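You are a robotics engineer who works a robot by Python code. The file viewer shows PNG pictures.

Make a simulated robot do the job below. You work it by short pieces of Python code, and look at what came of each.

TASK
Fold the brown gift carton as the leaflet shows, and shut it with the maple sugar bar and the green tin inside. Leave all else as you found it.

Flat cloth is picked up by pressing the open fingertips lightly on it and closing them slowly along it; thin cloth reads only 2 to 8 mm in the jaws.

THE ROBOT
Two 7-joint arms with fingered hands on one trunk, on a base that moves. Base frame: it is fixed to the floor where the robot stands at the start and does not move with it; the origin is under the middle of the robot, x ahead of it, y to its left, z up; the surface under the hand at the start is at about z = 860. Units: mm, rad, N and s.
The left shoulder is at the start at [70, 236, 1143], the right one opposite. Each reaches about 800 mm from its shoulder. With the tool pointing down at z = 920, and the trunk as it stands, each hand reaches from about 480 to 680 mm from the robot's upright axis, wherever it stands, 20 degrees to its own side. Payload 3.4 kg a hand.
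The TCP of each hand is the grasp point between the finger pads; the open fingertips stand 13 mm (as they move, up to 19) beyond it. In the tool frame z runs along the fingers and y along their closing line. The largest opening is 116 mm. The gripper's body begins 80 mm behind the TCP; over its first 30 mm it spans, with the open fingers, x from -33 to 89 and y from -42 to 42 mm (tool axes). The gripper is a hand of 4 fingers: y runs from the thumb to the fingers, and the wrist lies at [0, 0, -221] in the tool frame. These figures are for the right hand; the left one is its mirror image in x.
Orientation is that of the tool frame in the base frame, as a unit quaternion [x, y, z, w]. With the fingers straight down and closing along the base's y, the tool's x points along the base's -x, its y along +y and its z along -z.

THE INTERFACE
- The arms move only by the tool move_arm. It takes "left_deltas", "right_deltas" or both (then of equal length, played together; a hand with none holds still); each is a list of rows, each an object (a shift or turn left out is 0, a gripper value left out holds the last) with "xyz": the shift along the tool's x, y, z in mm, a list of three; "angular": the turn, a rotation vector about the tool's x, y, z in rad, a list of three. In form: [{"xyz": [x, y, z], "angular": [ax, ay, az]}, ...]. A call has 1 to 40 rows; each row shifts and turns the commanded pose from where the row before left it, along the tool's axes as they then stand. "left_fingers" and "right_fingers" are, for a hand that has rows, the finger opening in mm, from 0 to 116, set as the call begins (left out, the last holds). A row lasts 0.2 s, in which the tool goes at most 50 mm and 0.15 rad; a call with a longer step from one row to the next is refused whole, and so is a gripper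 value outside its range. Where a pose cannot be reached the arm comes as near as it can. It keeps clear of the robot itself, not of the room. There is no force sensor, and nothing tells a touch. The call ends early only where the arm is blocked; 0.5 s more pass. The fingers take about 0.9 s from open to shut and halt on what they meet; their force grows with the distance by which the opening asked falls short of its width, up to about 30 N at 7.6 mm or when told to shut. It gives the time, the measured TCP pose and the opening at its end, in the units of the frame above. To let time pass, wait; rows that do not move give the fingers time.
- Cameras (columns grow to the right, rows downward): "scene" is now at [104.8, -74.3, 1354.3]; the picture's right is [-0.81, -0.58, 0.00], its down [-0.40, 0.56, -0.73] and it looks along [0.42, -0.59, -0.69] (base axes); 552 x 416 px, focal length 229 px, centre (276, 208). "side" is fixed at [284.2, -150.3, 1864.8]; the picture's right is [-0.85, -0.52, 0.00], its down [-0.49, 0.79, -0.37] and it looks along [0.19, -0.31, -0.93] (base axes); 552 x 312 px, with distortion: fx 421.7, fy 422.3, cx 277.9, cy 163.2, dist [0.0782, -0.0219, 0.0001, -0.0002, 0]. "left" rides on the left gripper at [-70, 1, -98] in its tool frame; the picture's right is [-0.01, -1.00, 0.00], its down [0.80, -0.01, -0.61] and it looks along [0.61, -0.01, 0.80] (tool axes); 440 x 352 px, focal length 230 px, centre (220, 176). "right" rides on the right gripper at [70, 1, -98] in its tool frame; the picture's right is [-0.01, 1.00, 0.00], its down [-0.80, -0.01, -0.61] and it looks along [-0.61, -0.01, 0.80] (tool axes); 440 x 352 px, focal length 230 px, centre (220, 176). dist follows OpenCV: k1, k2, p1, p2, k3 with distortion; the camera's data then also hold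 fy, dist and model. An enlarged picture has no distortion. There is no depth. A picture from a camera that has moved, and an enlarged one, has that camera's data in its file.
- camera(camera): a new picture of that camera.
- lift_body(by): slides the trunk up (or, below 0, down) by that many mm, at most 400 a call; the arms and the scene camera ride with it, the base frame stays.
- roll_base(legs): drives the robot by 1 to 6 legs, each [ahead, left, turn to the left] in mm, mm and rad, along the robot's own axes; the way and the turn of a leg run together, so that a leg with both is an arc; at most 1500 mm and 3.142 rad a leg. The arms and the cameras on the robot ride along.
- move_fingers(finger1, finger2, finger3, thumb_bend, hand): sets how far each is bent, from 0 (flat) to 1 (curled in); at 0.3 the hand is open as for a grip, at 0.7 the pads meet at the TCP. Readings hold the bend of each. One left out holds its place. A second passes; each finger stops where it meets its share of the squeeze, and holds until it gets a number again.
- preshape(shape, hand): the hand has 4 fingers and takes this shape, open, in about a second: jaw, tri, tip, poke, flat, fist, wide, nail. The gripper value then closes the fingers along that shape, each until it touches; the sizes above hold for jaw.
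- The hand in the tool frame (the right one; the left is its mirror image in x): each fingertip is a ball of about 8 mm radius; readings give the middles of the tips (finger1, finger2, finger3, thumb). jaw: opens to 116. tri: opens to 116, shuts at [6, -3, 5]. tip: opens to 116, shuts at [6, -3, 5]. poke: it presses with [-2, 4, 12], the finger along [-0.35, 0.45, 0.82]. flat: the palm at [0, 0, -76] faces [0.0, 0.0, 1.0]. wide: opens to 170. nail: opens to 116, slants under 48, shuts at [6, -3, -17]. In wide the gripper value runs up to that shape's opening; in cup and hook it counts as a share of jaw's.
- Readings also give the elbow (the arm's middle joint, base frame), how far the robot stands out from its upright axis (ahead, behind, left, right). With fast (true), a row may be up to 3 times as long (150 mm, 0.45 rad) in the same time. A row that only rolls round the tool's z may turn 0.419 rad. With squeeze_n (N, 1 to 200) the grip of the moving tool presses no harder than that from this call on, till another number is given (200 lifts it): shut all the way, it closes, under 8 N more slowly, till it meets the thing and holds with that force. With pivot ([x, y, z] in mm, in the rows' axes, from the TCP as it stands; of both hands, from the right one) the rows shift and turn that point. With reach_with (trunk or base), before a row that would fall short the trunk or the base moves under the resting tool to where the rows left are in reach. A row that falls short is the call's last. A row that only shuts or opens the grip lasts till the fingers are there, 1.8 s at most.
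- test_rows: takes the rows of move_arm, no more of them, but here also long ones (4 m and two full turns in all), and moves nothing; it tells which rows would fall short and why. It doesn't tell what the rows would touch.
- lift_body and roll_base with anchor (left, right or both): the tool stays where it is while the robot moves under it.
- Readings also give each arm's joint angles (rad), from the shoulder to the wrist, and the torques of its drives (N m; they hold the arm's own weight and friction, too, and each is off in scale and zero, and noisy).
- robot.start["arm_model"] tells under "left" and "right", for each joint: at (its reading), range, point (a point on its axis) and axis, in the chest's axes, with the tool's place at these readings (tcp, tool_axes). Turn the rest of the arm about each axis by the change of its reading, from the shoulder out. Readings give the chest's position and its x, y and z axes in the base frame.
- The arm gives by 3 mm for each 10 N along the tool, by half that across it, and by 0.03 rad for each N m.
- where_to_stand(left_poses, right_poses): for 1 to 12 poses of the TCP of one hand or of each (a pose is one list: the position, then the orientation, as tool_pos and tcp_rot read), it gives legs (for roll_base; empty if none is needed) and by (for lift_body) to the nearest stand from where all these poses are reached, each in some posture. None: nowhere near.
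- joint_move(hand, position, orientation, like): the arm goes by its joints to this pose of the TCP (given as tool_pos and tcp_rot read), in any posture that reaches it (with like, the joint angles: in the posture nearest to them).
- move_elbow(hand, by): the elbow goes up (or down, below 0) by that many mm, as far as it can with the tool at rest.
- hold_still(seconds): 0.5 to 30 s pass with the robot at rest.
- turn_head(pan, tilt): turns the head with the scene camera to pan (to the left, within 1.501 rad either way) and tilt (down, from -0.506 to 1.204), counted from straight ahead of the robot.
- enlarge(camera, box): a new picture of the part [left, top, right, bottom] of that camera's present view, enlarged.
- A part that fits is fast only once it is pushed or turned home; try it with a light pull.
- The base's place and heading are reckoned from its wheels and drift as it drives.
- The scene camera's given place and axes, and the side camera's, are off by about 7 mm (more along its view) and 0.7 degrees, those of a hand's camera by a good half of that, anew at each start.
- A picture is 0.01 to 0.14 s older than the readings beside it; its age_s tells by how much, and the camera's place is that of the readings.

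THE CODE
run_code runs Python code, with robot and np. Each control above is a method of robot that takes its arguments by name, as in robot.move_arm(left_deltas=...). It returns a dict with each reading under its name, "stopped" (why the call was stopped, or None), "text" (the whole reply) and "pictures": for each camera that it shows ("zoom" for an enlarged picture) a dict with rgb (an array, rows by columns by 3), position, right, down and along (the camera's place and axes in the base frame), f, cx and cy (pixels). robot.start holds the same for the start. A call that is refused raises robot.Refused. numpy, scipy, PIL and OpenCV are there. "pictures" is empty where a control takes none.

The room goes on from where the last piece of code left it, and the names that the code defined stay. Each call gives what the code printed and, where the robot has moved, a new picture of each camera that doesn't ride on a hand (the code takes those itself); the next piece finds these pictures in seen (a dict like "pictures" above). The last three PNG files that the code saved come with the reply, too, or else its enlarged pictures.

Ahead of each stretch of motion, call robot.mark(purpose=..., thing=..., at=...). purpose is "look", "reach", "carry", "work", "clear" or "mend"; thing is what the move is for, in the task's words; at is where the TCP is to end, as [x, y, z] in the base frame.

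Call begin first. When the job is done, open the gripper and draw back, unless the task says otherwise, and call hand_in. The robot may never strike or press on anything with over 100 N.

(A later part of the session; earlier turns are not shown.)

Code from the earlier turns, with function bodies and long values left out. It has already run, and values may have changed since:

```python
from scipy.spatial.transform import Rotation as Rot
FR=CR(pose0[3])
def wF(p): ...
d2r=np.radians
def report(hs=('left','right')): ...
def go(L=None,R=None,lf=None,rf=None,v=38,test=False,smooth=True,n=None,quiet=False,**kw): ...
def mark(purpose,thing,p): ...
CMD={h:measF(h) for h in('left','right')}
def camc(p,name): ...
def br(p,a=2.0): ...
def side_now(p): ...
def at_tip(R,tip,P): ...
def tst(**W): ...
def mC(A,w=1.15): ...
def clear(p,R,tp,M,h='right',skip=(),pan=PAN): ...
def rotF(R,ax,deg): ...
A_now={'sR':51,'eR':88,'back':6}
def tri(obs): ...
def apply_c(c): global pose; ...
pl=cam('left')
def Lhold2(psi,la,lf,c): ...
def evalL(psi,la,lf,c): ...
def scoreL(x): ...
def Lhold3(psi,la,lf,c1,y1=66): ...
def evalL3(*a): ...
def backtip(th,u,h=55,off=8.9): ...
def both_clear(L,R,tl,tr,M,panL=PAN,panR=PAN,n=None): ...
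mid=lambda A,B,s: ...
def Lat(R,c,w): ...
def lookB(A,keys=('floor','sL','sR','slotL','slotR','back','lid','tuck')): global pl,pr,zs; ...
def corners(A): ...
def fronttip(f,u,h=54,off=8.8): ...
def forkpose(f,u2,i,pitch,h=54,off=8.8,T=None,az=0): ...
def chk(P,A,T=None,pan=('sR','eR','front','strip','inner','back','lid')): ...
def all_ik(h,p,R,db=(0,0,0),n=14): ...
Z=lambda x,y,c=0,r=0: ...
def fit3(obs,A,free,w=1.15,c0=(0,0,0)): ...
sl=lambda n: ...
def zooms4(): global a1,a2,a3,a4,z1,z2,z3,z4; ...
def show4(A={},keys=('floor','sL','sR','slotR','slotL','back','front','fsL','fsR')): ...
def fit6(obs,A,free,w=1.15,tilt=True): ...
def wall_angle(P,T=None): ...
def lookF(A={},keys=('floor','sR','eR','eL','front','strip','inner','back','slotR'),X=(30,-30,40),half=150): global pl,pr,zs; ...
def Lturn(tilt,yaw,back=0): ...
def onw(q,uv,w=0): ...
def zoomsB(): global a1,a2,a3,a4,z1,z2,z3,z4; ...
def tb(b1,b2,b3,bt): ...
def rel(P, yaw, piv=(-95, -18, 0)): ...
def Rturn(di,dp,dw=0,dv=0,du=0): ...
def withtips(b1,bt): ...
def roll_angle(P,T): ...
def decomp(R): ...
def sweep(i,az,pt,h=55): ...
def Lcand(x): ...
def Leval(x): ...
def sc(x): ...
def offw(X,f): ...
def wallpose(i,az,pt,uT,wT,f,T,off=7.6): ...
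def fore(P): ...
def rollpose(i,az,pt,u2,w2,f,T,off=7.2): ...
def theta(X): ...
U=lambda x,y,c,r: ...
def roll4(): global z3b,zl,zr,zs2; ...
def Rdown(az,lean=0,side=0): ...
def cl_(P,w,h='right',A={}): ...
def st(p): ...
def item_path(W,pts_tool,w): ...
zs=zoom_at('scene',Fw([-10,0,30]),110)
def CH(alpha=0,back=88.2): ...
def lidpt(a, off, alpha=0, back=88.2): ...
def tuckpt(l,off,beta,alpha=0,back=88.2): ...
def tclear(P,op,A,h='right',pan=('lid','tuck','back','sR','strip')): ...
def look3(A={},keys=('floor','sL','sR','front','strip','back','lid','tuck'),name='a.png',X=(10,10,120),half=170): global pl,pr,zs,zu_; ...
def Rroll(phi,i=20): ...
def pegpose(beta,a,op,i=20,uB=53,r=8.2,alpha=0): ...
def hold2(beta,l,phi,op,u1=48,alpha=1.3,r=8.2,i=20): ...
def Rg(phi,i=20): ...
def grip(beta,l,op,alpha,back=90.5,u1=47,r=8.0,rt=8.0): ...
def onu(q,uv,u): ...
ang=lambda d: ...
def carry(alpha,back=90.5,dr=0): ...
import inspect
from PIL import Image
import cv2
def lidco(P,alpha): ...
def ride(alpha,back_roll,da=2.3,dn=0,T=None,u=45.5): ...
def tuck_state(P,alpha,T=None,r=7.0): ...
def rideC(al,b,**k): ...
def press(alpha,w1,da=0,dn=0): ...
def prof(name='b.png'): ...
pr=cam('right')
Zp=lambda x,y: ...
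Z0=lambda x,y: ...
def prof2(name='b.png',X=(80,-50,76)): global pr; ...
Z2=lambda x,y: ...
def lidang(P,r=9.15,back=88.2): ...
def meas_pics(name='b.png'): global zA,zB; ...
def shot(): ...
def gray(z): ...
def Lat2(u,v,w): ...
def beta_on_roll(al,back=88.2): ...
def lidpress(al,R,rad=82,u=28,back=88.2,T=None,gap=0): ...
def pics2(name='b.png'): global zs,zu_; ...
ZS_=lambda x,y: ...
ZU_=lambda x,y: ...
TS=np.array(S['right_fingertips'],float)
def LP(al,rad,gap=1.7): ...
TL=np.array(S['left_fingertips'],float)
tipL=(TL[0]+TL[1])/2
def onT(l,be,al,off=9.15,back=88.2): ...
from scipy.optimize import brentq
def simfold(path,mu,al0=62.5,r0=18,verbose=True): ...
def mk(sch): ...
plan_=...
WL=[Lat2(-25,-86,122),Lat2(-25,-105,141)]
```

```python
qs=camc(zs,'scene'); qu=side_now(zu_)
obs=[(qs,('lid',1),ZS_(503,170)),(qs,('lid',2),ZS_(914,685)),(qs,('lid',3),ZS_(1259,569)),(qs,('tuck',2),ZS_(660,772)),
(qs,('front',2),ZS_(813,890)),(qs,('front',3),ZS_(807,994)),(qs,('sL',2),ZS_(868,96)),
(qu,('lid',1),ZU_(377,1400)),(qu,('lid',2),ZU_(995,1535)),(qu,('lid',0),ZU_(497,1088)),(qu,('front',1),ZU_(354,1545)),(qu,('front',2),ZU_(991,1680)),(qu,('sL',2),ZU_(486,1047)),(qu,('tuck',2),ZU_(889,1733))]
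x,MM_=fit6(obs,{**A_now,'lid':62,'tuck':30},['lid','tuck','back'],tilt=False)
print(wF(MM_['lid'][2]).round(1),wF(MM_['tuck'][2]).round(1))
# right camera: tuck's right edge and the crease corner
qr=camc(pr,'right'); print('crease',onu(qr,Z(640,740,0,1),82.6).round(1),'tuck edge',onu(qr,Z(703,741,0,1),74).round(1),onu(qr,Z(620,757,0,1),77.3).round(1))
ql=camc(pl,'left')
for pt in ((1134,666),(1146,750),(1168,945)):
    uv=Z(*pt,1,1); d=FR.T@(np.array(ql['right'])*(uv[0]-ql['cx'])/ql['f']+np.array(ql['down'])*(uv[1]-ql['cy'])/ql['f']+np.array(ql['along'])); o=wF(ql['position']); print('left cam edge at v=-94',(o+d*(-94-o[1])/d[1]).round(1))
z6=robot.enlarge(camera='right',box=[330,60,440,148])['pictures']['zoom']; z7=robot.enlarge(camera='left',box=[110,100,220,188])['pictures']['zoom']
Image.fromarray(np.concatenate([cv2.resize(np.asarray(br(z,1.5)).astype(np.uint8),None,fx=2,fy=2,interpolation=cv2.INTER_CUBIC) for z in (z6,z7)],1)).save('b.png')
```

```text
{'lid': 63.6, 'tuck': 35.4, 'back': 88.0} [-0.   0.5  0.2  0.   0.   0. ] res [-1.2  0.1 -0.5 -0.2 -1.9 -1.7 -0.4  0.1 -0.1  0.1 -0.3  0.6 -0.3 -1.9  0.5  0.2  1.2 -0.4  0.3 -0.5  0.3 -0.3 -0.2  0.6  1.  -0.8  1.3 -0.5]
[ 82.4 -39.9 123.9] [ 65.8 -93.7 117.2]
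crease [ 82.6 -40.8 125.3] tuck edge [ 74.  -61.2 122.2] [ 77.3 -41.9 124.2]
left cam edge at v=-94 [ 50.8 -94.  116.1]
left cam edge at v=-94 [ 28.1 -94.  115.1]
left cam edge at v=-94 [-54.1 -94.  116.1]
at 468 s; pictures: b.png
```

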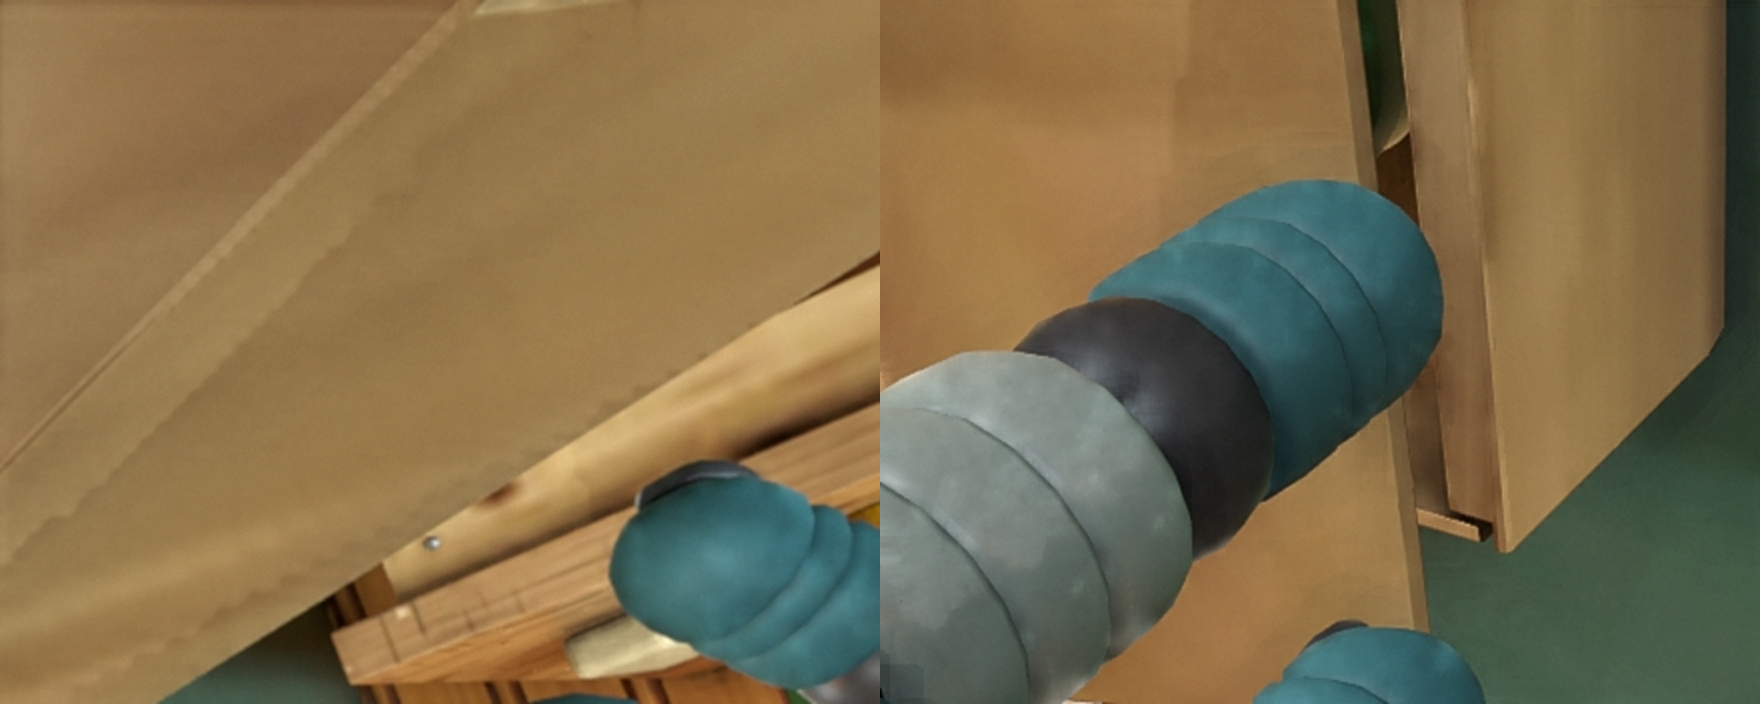

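```python
eL=np.array([-1.8,-0.2,0.5]); Cc=np.array([-40.3,124.4])
def edgeball(be,psi=340,r=9.0):
    t=d2r(151.5+be); return Cc+54.2*np.array([np.cos(t),np.sin(t)])-r*np.array([np.cos(d2r(psi)),np.sin(d2r(psi))])
pl_=[(-108,126),(-106,121.3)]+[tuple(edgeball(b)) for b in (36,44,53,62,71,80)]
print(np.round(pl_,1))
WL=[Lat2(-25,a,b) for a,b in pl_]
print(tst(L=WL))
mark('work','brown gift carton',WL[-1][0])
r=go(L=WL,n=14)
look3({'back':88.2,'lid':63.3,'tuck':80},X=(0,-30,80),half=150)
```

```text
[[-108.   126. ]
 [-106.   121.3]
 [-102.5  120.4]
 [-101.   113. ]
 [ -98.1  105. ]
 [ -94.    97.6]
 [ -88.7   90.9]
 [ -82.5   85.1]]
every row is in reach
t 471.6 14 rows
left pos [ -25.1 -112.4   77.3] err [-2.3 -0.6  0.5] rot [-0.24  0.28  0.1 ] w 44.6 bend [0.55, 0.54, 0.55, 0.54] elbow [  70. -491.  207.]
   tips [[-6.1, -83.2, 85.5], [-44.1, -81.8, 86.1], [-44.0, -138.7, 60.9], [-5.4, -138.1, 61.1]]
   q [0.218, 0.415, -0.569, 1.96, -2.545, 1.464, 2.89] tau [6.62, -1.26, 5.2, 4.33, 0.41, -1.22, 0.01]
at 472 s; pictures: scene, side, a.png
```

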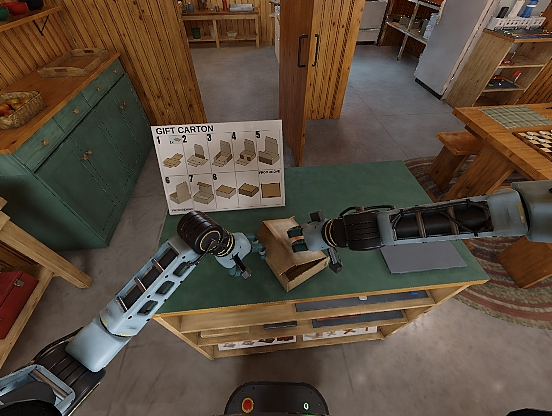

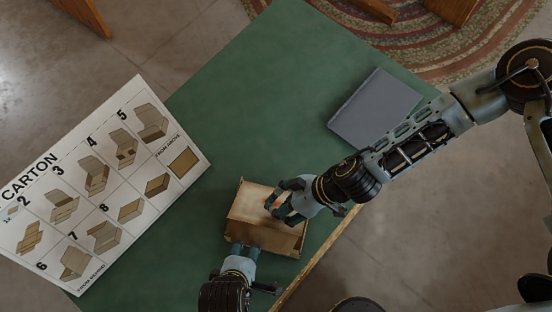

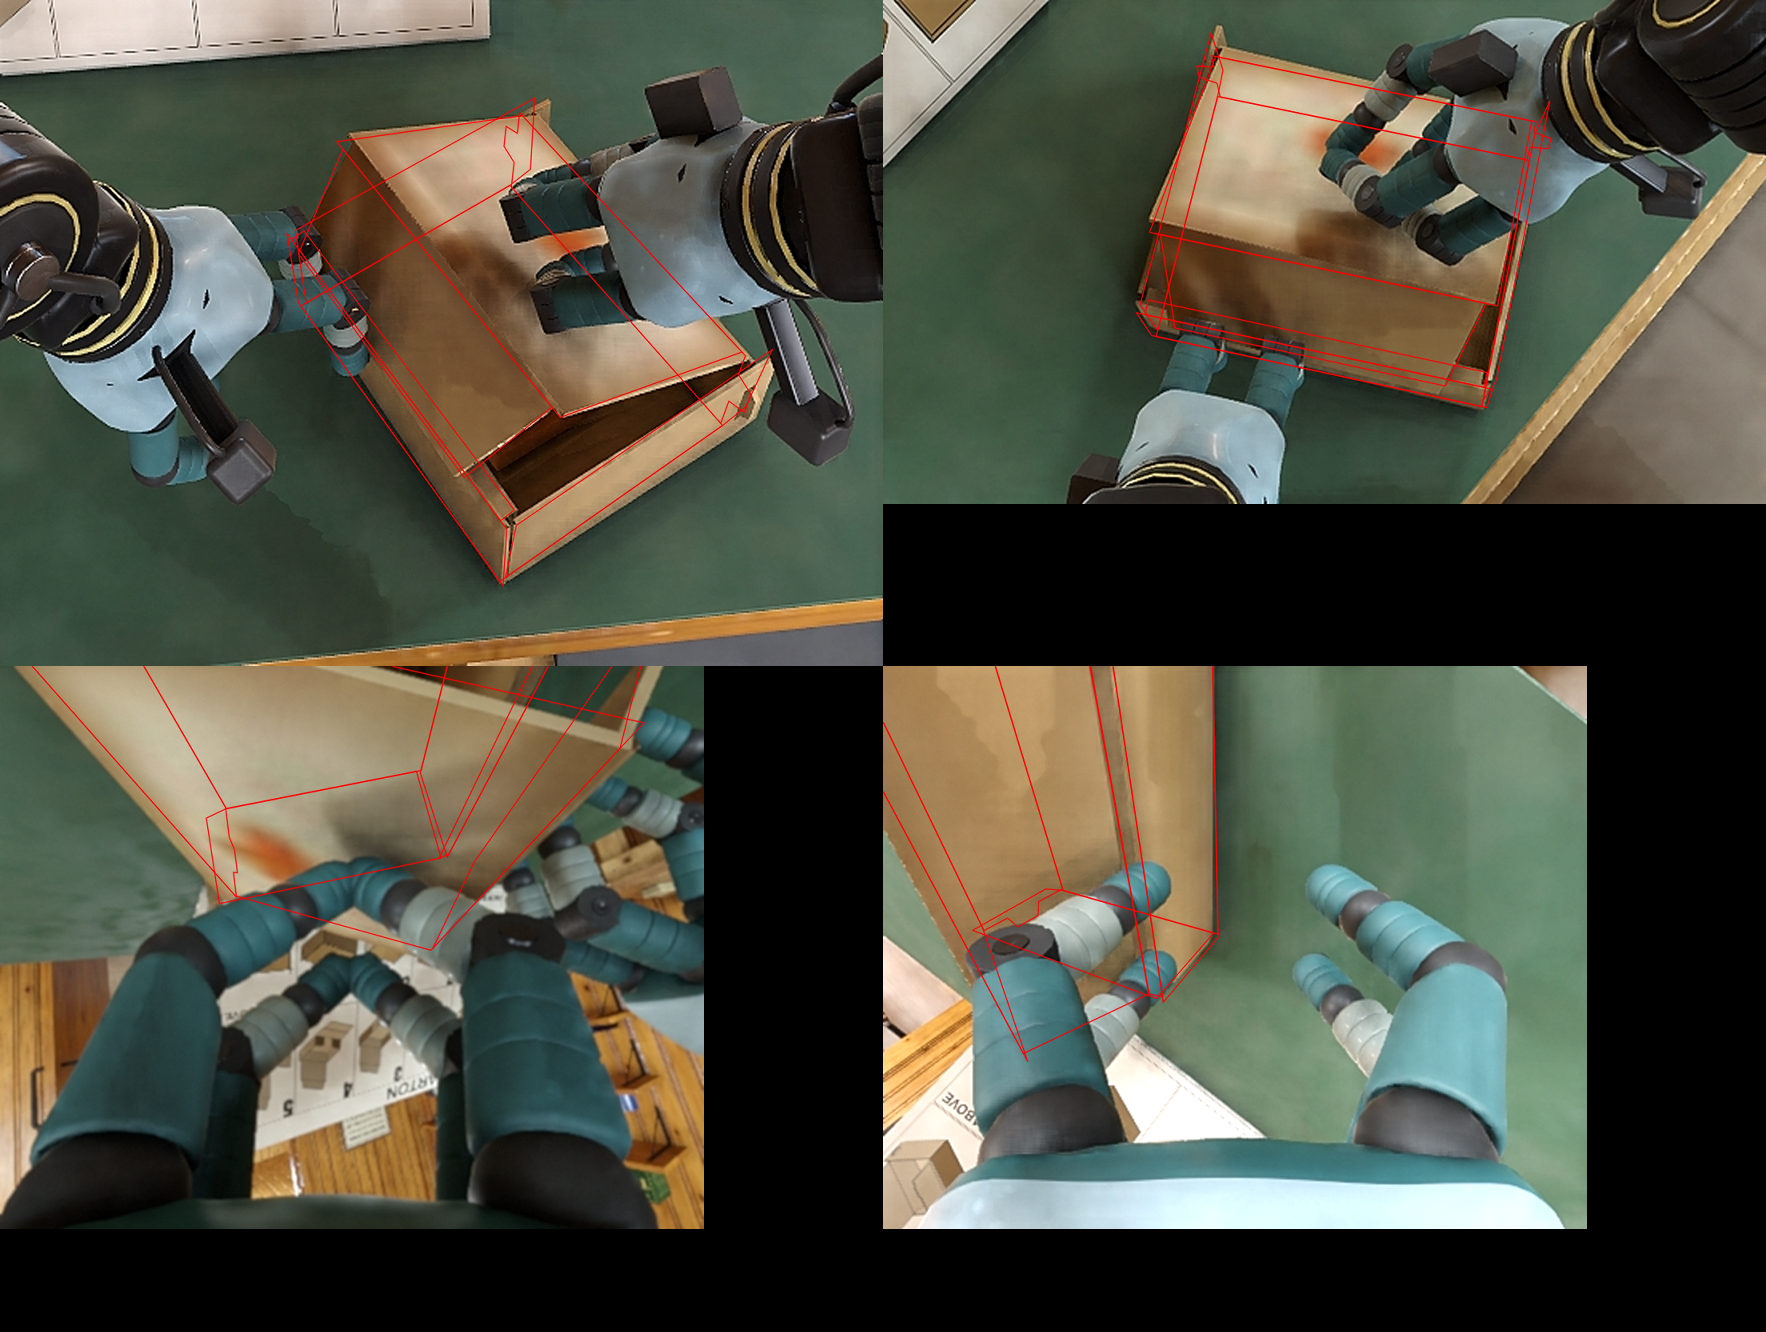

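```python
pics2()
z7=robot.enlarge(camera='left',box=[100,95,230,225])['pictures']['zoom']; z6=robot.enlarge(camera='right',box=[340,0,440,110])['pictures']['zoom']
Image.fromarray(np.concatenate([cv2.resize(np.asarray(br(z,1.5)).astype(np.uint8),None,fx=2,fy=2,interpolation=cv2.INTER_CUBIC) for z in (z6,z7)],1)).save('c.png')
```

```text
at 472 s; pictures: b.png, c.png
```

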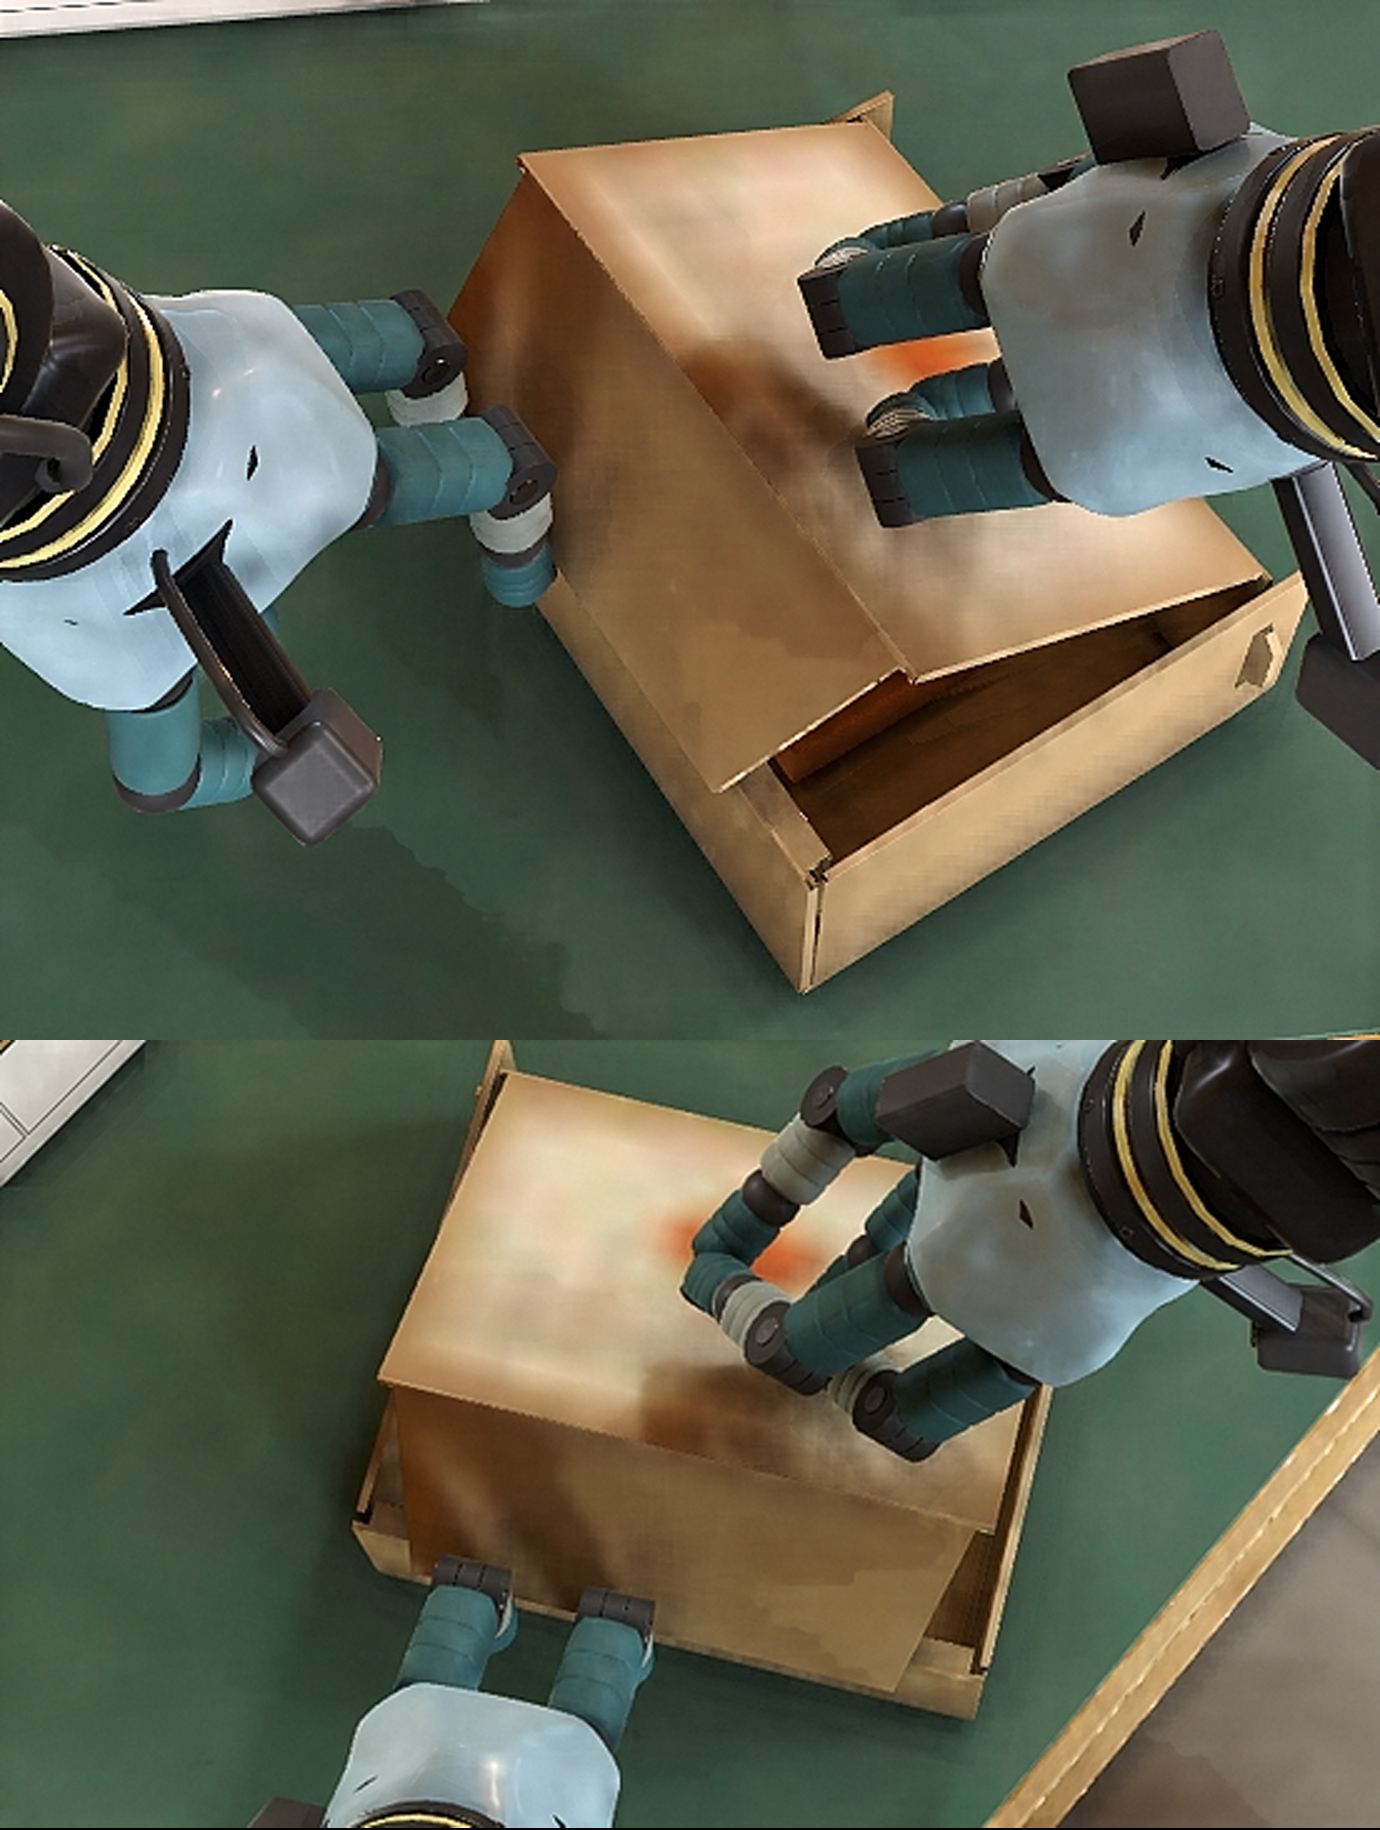

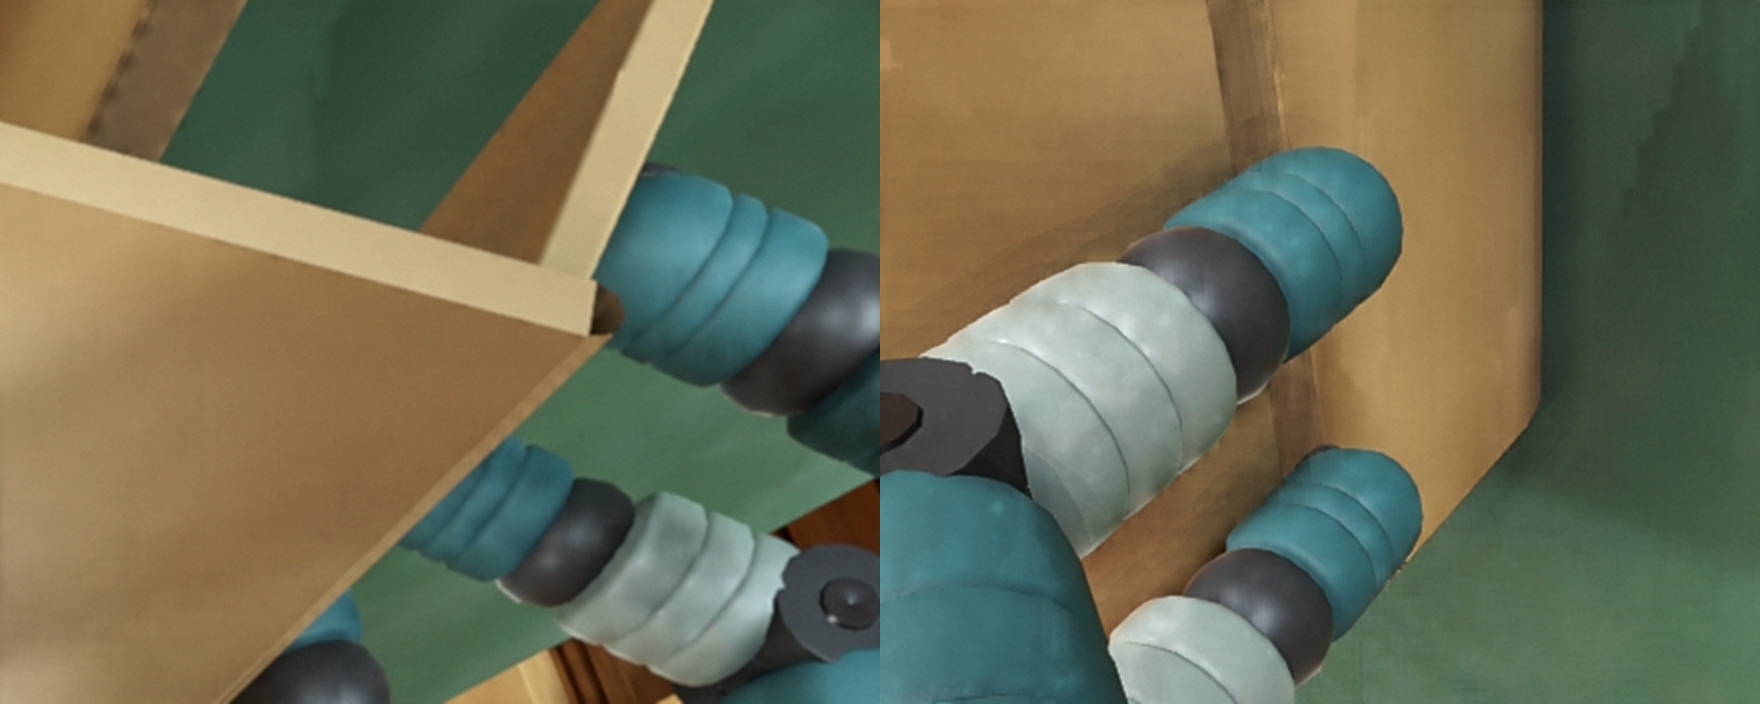

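```python
qs=camc(zs,'scene'); qu=side_now(zu_)
obs=[(qs,('lid',1),ZS_(520,158)),(qs,('lid',2),ZS_(912,681)),(qs,('lid',3),ZS_(1266,578)),(qs,('tuck',2),ZS_(719,790)),
(qs,('front',2),ZS_(810,882)),(qs,('front',3),ZS_(803,989)),(qs,('sL',2),ZS_(889,94)),(qs,('lid',0),ZS_(868,122)),
(qu,('lid',1),ZU_(380,1380)),(qu,('lid',2),ZU_(994,1531)),(qu,('lid',0),ZU_(510,1073)),(qu,('front',1),ZU_(353,1524)),(qu,('front',2),ZU_(985,1677)),(qu,('tuck',2),ZU_(894,1691)),(qu,('tuck',1),ZU_(416,1575))]
for tl_ in (False,True):
    x,MM_=fit6(obs,{**A_now,'lid':62,'tuck':75},['lid','tuck','back'],tilt=tl_)
    print([wF(MM_['lid'][i]).round(1) for i in (1,2)],[wF(MM_['tuck'][i]).round(1) for i in (1,2)],[wF(MM_['strip'][i]).round(1) for i in (1,2)])
```

```text
{'lid': 63.6, 'tuck': 71.1, 'back': 88.1} [0.7 3.5 1.9 0.  0.  0. ] res [-1.   0.2 -0.  -0.1 -1.4 -2.2 -2.  -0.  -0.1  0.6  0.1  0.5  0.1 -1.8 -0.6 -0.7  0.7  0.   1.   0.1  0.6 -0.6  0.8 -0.4  0.2  0.7  0.6 -0.2 -0.4 -1.4]
[array([-83.2, -33.9, 123.9]), array([ 81.9, -39.4, 123.9])] [array([-68. , -74.3,  87.1]), array([ 64.2, -78.6,  87.1])] [array([-85.7, -54.6,  67.4]), array([ 83.1, -60.2,  67.4])]
{'lid': 64.7, 'tuck': 70.4, 'back': 87.8} [ 0.6  3.   1.8 -0.8 -0.2 -1.2] res [-0.7  1.1  0.1 -0.1 -1.5 -1.9 -2.   0.1  0.1  0.1 -0.3  0.7 -0.1 -0.4 -0.5  0.4  0.6 -0.1  0.5 -0.4  0.6 -0.4  0.7 -0.6  0.   0.2  0.3 -0.3 -0.5 -1.3]
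[array([-83.7, -33.3, 121.4]), array([ 81.4, -38.6, 122.1])] [array([-68.4, -74.1,  85.1]), array([ 63.8, -78.3,  85.7])] [array([-86. , -54.3,  66.6]), array([ 82.8, -59.7,  67.3])]
at 472 s; pictures: none, as the robot has not moved
```

```python
apply_c((0.7,3.3,1.85))
report()
pl0,Rl0_=CMD['left']; b0=pl0+Rl0_@tipL; print('ball cmd',b0.round(1))
RLn=rotF(Rl0_,[0,0,1],-1.5)
T0=tuckpt(54.2,0,71,63.6); print('tip now',T0.round(1))
def Lb(al,be,dv=0,dw=0,R=None):
    R=RLn if R is None else R
    T=tuckpt(54.2,0,be,al); return at_tip(R,tipL,b0+np.r_[0,T-T0+[dv,dw]])
pr0,Rr0=CMD['right']; Hh=np.r_[0,CH(0,88.2)[0]]; mR=(TS[0]+TS[3])/2
def Rarc(dal,dr=0,base=None):
    p,R=base or (pr0,Rr0); m=p+R@mR; d=m-Hh; d[0]=0; Q=Rot.from_rotvec([d2r(dal),0,0]).as_matrix(); d2=Q@d; d2*=1+dr/np.linalg.norm(d2)
    return np.r_[m[0],(Hh+d2)[1:]]-R@mR,R
WL=[Lb(62.5,80),Lb(61,90),Lb(59.8,101,dv=.5,dw=.5)]; WR=[Rarc(-1.6,.2),Rarc(-3.1,.4),Rarc(-4.0,.6)]
for P in WL: print((P[0]+P[1]@tipL).round(1),clear(P[0]+eL,P[1],TL,mC({**A_now,'lid':60,'tuck':100}),'left',pan=['strip','front','lid']))
print(tst(L=WL,R=WR))
mark('work','brown gift carton',WL[-1][0])
r=go(L=WL,R=WR,n=7)
look3({'back':88.2,'lid':59.8,'tuck':101},X=(0,-30,80),half=150); pics2()
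```

```text
left pos [ -22.  -116.5   77.3] err [-2.2 -0.7  0.5] rot [-0.25  0.27  0.1 ] w 44.6 bend [0.55, 0.54, 0.55, 0.54] elbow [  85. -492.  207.]
   tips [[-4.0, -86.7, 85.5], [-42.0, -86.5, 86.1], [-40.1, -143.3, 60.9], [-1.5, -141.5, 61.1]]
   q [0.218, 0.415, -0.569, 1.96, -2.545, 1.464, 2.89] tau [6.62, -1.26, 5.2, 4.33, 0.41, -1.22, 0.01]
right pos [ 15.1   8.1 130.1] err [-1.6 -1.4  1. ] rot [ 0.48 -0.07  0.25] w 0.0 bend [0.71, 0.71, 0.72, 0.71] elbow [364. 202. 460.]
   tips [[26.9, -1.1, 116.5], [-1.6, 3.6, 140.4], [-2.5, 11.6, 138.1], [26.6, 7.9, 116.4]]
   q [1.681, 0.723, -2.215, 2.023, 0.641, -0.471, -0.211] tau [8.56, -0.82, 4.84, 1.47, 0.0, 0.69, -0.01]
ball cmd [-21.1 -86.3  84.6]
tip now [-80.2  86.9]
[-21.1 -79.7  81.5] {'strip': (10.7, '1d0.0'), 'front': (10.7, '1d0.0'), 'lid': (32.7, '2d1.0')}
[-21.1 -71.5  79.7] {'strip': (5.6, '1d0.0'), 'front': (5.6, '1d0.0'), 'lid': (24.7, '2d1.0')}
[-21.1 -61.4  78.4] {'strip': (2.2, '1d0.0'), 'front': (5.5, '1d0.0'), 'lid': (14.9, '2d1.0')}
every row is in reach
t 473.9 7 rows
left pos [-21.9 -92.5  72.3] err [-1.3 -1.6  1.7] rot [-0.05  0.39 -0.15] w 45.1 bend [0.54, 0.55, 0.55, 0.54] elbow [  80. -470.  207.]
   tips [[-2.7, -61.9, 80.1], [-41.0, -63.1, 80.4], [-40.8, -118.7, 55.9], [-2.2, -118.0, 56.0]]
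   q [0.281, 0.354, -0.613, 1.866, -2.56, 1.45, 2.864] tau [6.72, -0.95, 5.34, 3.46, 0.31, -0.67, 0.02]
right pos [ 16.1  11.3 135.5] err [-0.6 -1.4  1.6] rot [ 0.37 -0.02  0.3 ] w 0.0 bend [0.7, 0.71, 0.72, 0.71] elbow [368. 199. 464.]
   tips [[27.9, 2.1, 121.9], [-0.6, 6.8, 145.8], [-1.5, 14.9, 143.5], [27.6, 11.1, 121.8]]
   q [1.702, 0.726, -2.224, 2.026, 0.665, -0.461, -0.225] tau [9.82, -0.2, 5.61, 0.0, -0.26, 0.31, -0.04]
at 474 s; pictures: scene, side, a.png, b.png
```

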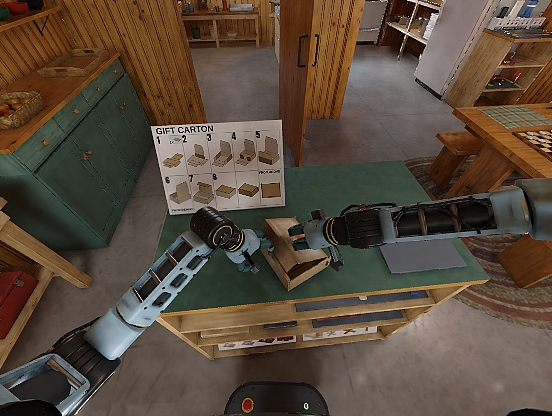

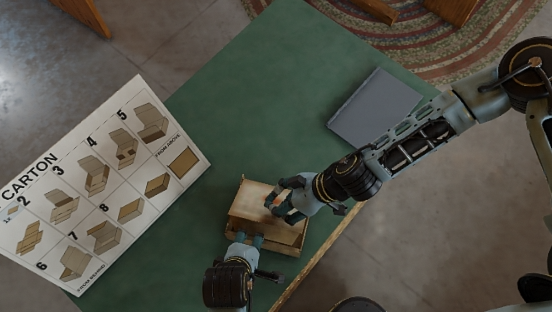

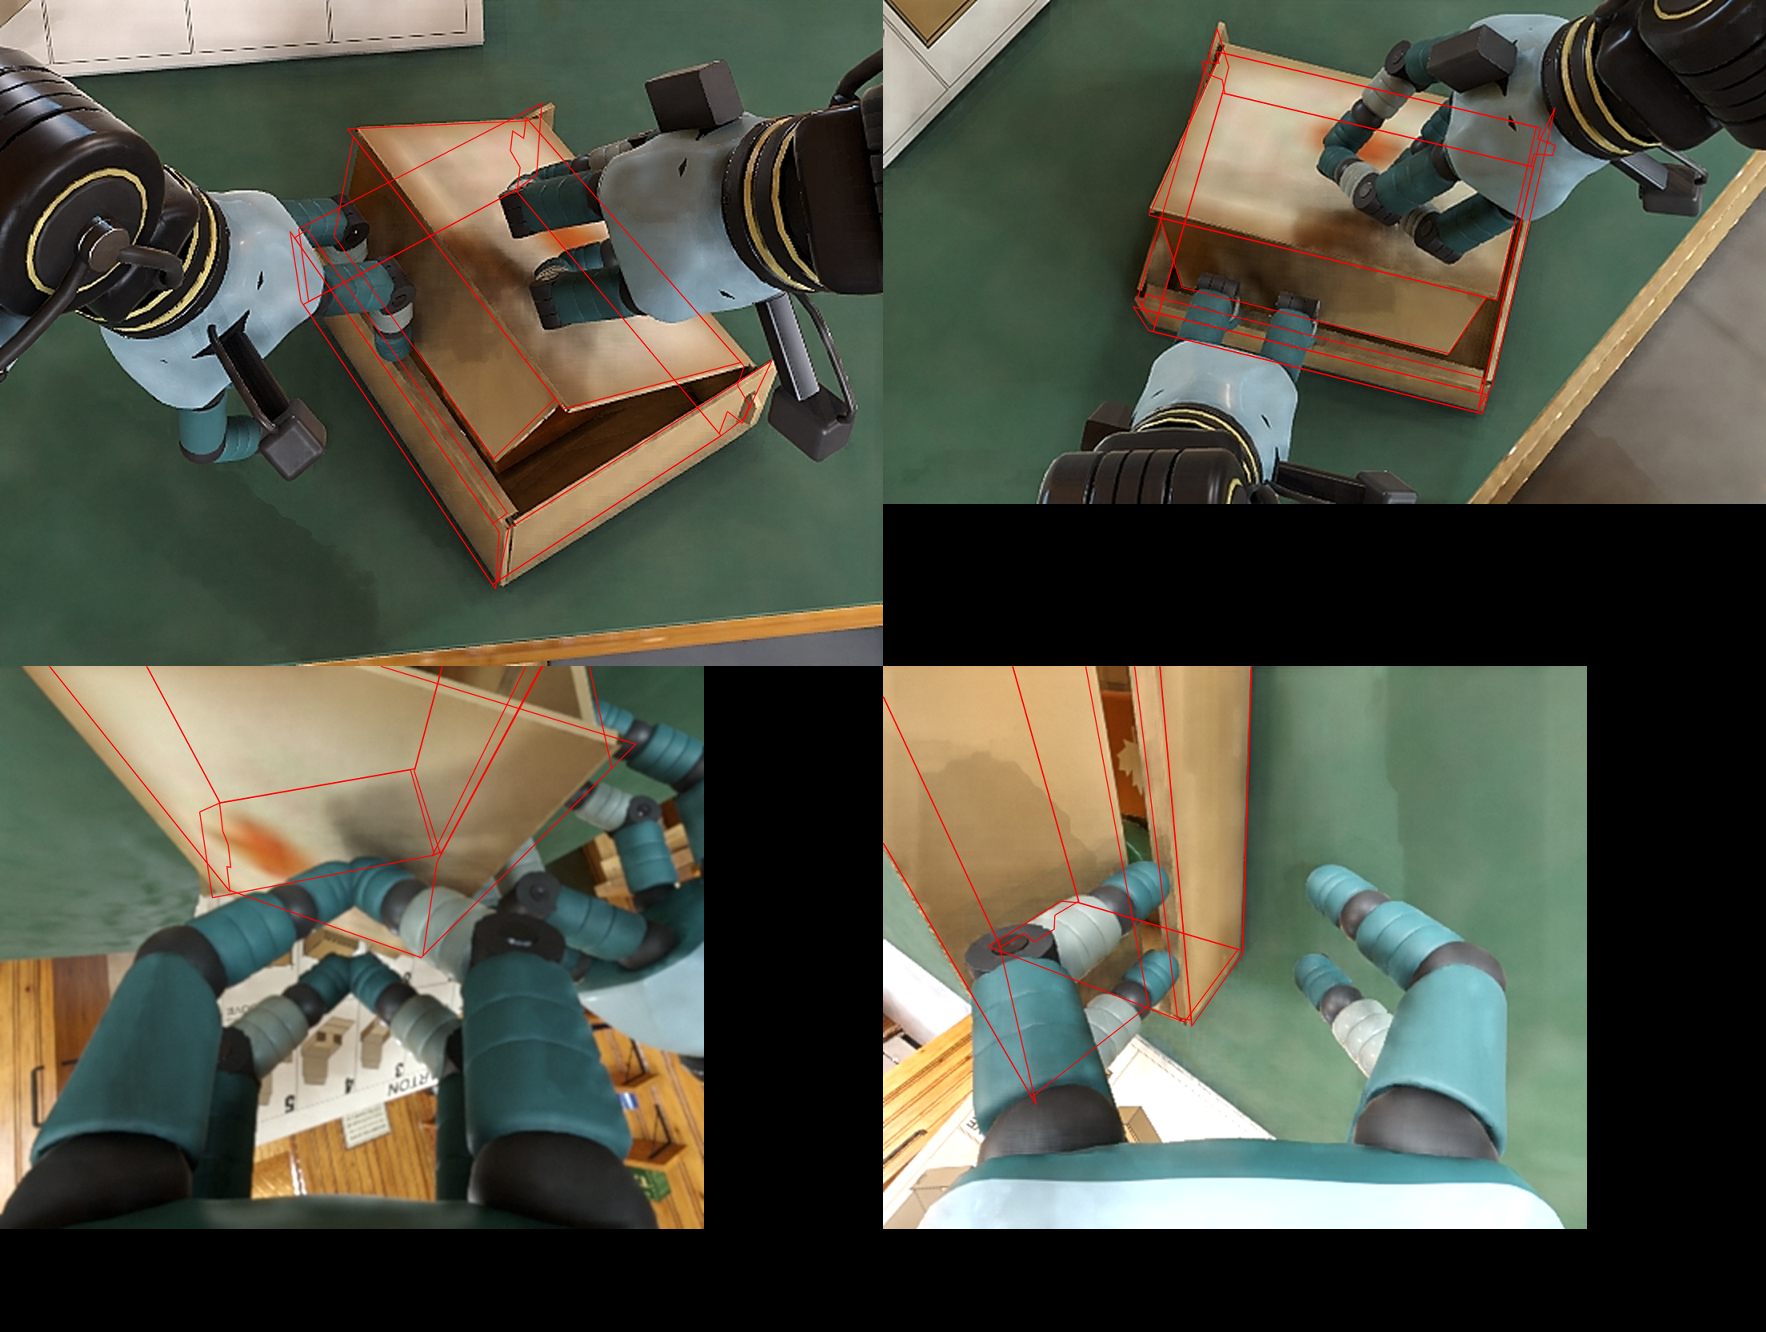

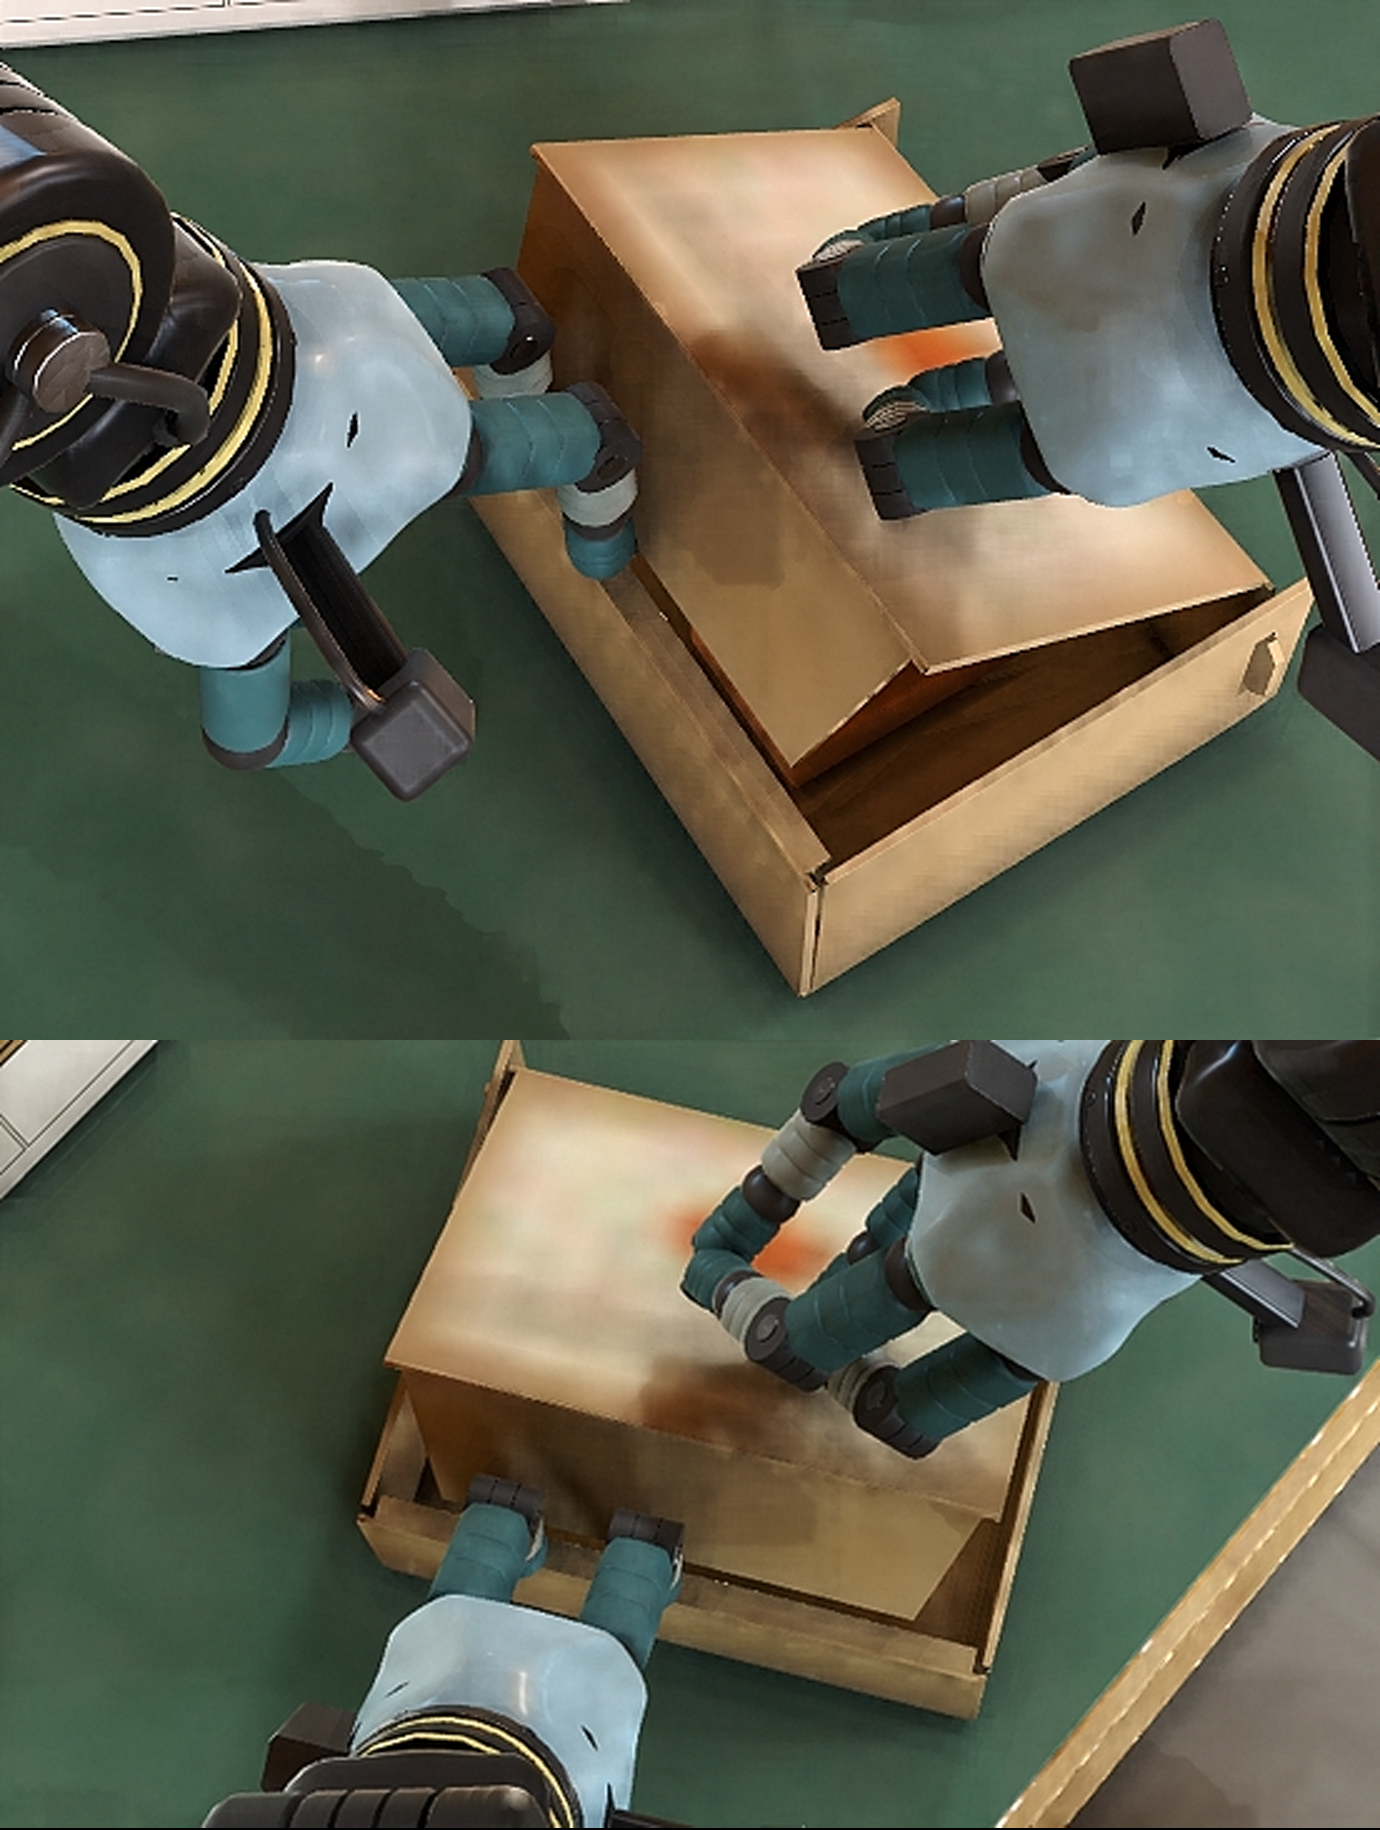

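```python
qs=camc(zs,'scene'); qu=side_now(zu_)
obs=[(qs,('lid',1),ZS_(532,147)),(qs,('lid',2),ZS_(924,671)),(qs,('lid',3),ZS_(1271,587)),(qs,('tuck',2),ZS_(791,765)),
(qs,('front',2),ZS_(811,885)),(qs,('front',3),ZS_(804,992)),(qs,('sL',2),ZS_(896,100)),(qs,('lid',0),ZS_(876,127)),
(qu,('lid',1),ZU_(386,1361)),(qu,('lid',2),ZU_(999,1518)),(qu,('lid',0),ZU_(517,1069)),(qu,('front',1),ZU_(360,1518)),(qu,('front',2),ZU_(986,1676)),(qu,('tuck',2),ZU_(914,1618)),(qu,('tuck',1),ZU_(440,1497))]
x,MM_=fit6(obs,{**A_now,'lid':60,'tuck':100},['lid','tuck','back'],tilt=False)
print([wF(MM_['lid'][i]).round(1) for i in (1,2)],[wF(MM_['tuck'][i]).round(1) for i in (1,2)],[wF(MM_['strip'][i]).round(1) for i in (1,2)])
print('tri tip',wF(tri([(qs,ZS_(791,765)),(qu,ZU_(914,1618))])[0]).round(1) if False else '')
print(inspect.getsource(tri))
print('roll inner edge (side)',onw(qu,ZU_(977,1648),67.8).round(1),onw(qu,ZU_(384,1496),67.8).round(1),'tip (side)',[onw(qu,ZU_(914,1618),w).round(1) for w in (78,82)])
print('roll inner edge (scene)',onw(qs,ZS_(831,855),67.8).round(1),'tip (scene)',[onw(qs,ZS_(791,765),w).round(1) for w in (78,82)])
```

```text
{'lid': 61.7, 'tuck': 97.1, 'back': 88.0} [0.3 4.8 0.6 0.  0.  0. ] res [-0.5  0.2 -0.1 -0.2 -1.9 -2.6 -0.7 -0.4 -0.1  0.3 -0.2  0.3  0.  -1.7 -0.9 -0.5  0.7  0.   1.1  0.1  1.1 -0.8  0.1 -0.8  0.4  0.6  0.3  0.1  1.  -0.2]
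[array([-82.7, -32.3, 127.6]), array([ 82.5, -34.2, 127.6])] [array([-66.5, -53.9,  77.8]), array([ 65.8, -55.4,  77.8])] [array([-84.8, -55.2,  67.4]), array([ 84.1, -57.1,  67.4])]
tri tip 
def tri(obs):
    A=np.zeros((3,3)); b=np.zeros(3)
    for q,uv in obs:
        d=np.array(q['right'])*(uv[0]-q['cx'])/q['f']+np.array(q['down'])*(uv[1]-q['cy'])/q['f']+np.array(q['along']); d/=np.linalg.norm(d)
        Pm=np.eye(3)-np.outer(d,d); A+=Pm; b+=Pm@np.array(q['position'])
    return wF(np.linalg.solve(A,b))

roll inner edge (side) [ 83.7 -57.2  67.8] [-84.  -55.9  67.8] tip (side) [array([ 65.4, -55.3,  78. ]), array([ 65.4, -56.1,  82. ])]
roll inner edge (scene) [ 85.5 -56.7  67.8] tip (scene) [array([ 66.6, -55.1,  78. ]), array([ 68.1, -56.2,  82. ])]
at 474 s; pictures: none, as the robot has not moved
```

```python
apply_c((0.3,4.6,0.55))
report()
pl0,Rl0_=CMD['left']; b0=pl0+Rl0_@tipL; pr0,Rr0=CMD['right']; Hh=np.r_[0,CH(0,88.2)[0]]
def Ld(dv,dw): return pl0+np.array([0,dv,dw]),Rl0_
WL=[Ld(3,0),Ld(5.2,-.3)]; WR=[Rarc(1.8,-.2),Rarc(3.4,-.5)]
print(tst(L=WL,R=WR))
mark('work','brown gift carton',WR[-1][0])
r=go(L=WL,R=WR,n=5)
look3({'back':88.2,'lid':64.7,'tuck':102},X=(0,-30,80),half=150); pics2()
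```

```text
left pos [-21.3 -97.3  72.3] err [-1.3 -1.6  1.7] rot [-0.05  0.39 -0.15] w 45.1 bend [0.54, 0.55, 0.55, 0.54] elbow [  84. -473.  207.]
   tips [[-2.4, -66.5, 80.1], [-40.7, -68.1, 80.4], [-39.9, -123.7, 55.9], [-1.3, -122.7, 56.0]]
   q [0.281, 0.354, -0.613, 1.866, -2.56, 1.45, 2.864] tau [6.72, -0.95, 5.34, 3.46, 0.31, -0.67, 0.02]
right pos [ 15.8   6.9 135.5] err [-0.6 -1.4  1.6] rot [ 0.37 -0.01  0.3 ] w 0.0 bend [0.7, 0.71, 0.72, 0.71] elbow [365. 198. 464.]
   tips [[27.6, -2.2, 121.9], [-0.9, 2.2, 145.8], [-1.9, 10.3, 143.5], [27.3, 6.8, 121.8]]
   q [1.702, 0.726, -2.224, 2.026, 0.665, -0.461, -0.225] tau [9.82, -0.2, 5.61, 0.0, -0.26, 0.31, -0.04]
every row is in reach
t 475.1 5 rows
left pos [-22.8 -92.3  71.4] err [-2.9 -1.9  1.1] rot [-0.04  0.5  -0.13] w 44.9 bend [0.55, 0.55, 0.55, 0.54] elbow [  82. -469.  207.]
   tips [[-3.8, -63.3, 79.0], [-42.2, -63.2, 79.5], [-41.5, -118.7, 55.0], [-2.9, -117.7, 55.0]]
   q [0.293, 0.342, -0.618, 1.85, -2.566, 1.45, 2.864] tau [5.65, -1.07, 4.35, 3.8, 0.33, -0.79, 0.05]
right pos [ 14.2   4.1 130.8] err [-2.1 -1.4  1.2] rot [ 0.33 -0.06  0.18] w 0.0 bend [0.7, 0.71, 0.72, 0.71] elbow [364. 197. 463.]
   tips [[26.1, -5.0, 117.2], [-2.5, -0.5, 141.1], [-3.5, 7.5, 138.8], [25.7, 4.0, 117.1]]
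   q [1.681, 0.724, -2.213, 2.023, 0.646, -0.468, -0.215] tau [9.4, 0.0, 5.58, -0.1, -0.29, 0.39, -0.06]
at 475 s; pictures: scene, side, a.png, b.png
```

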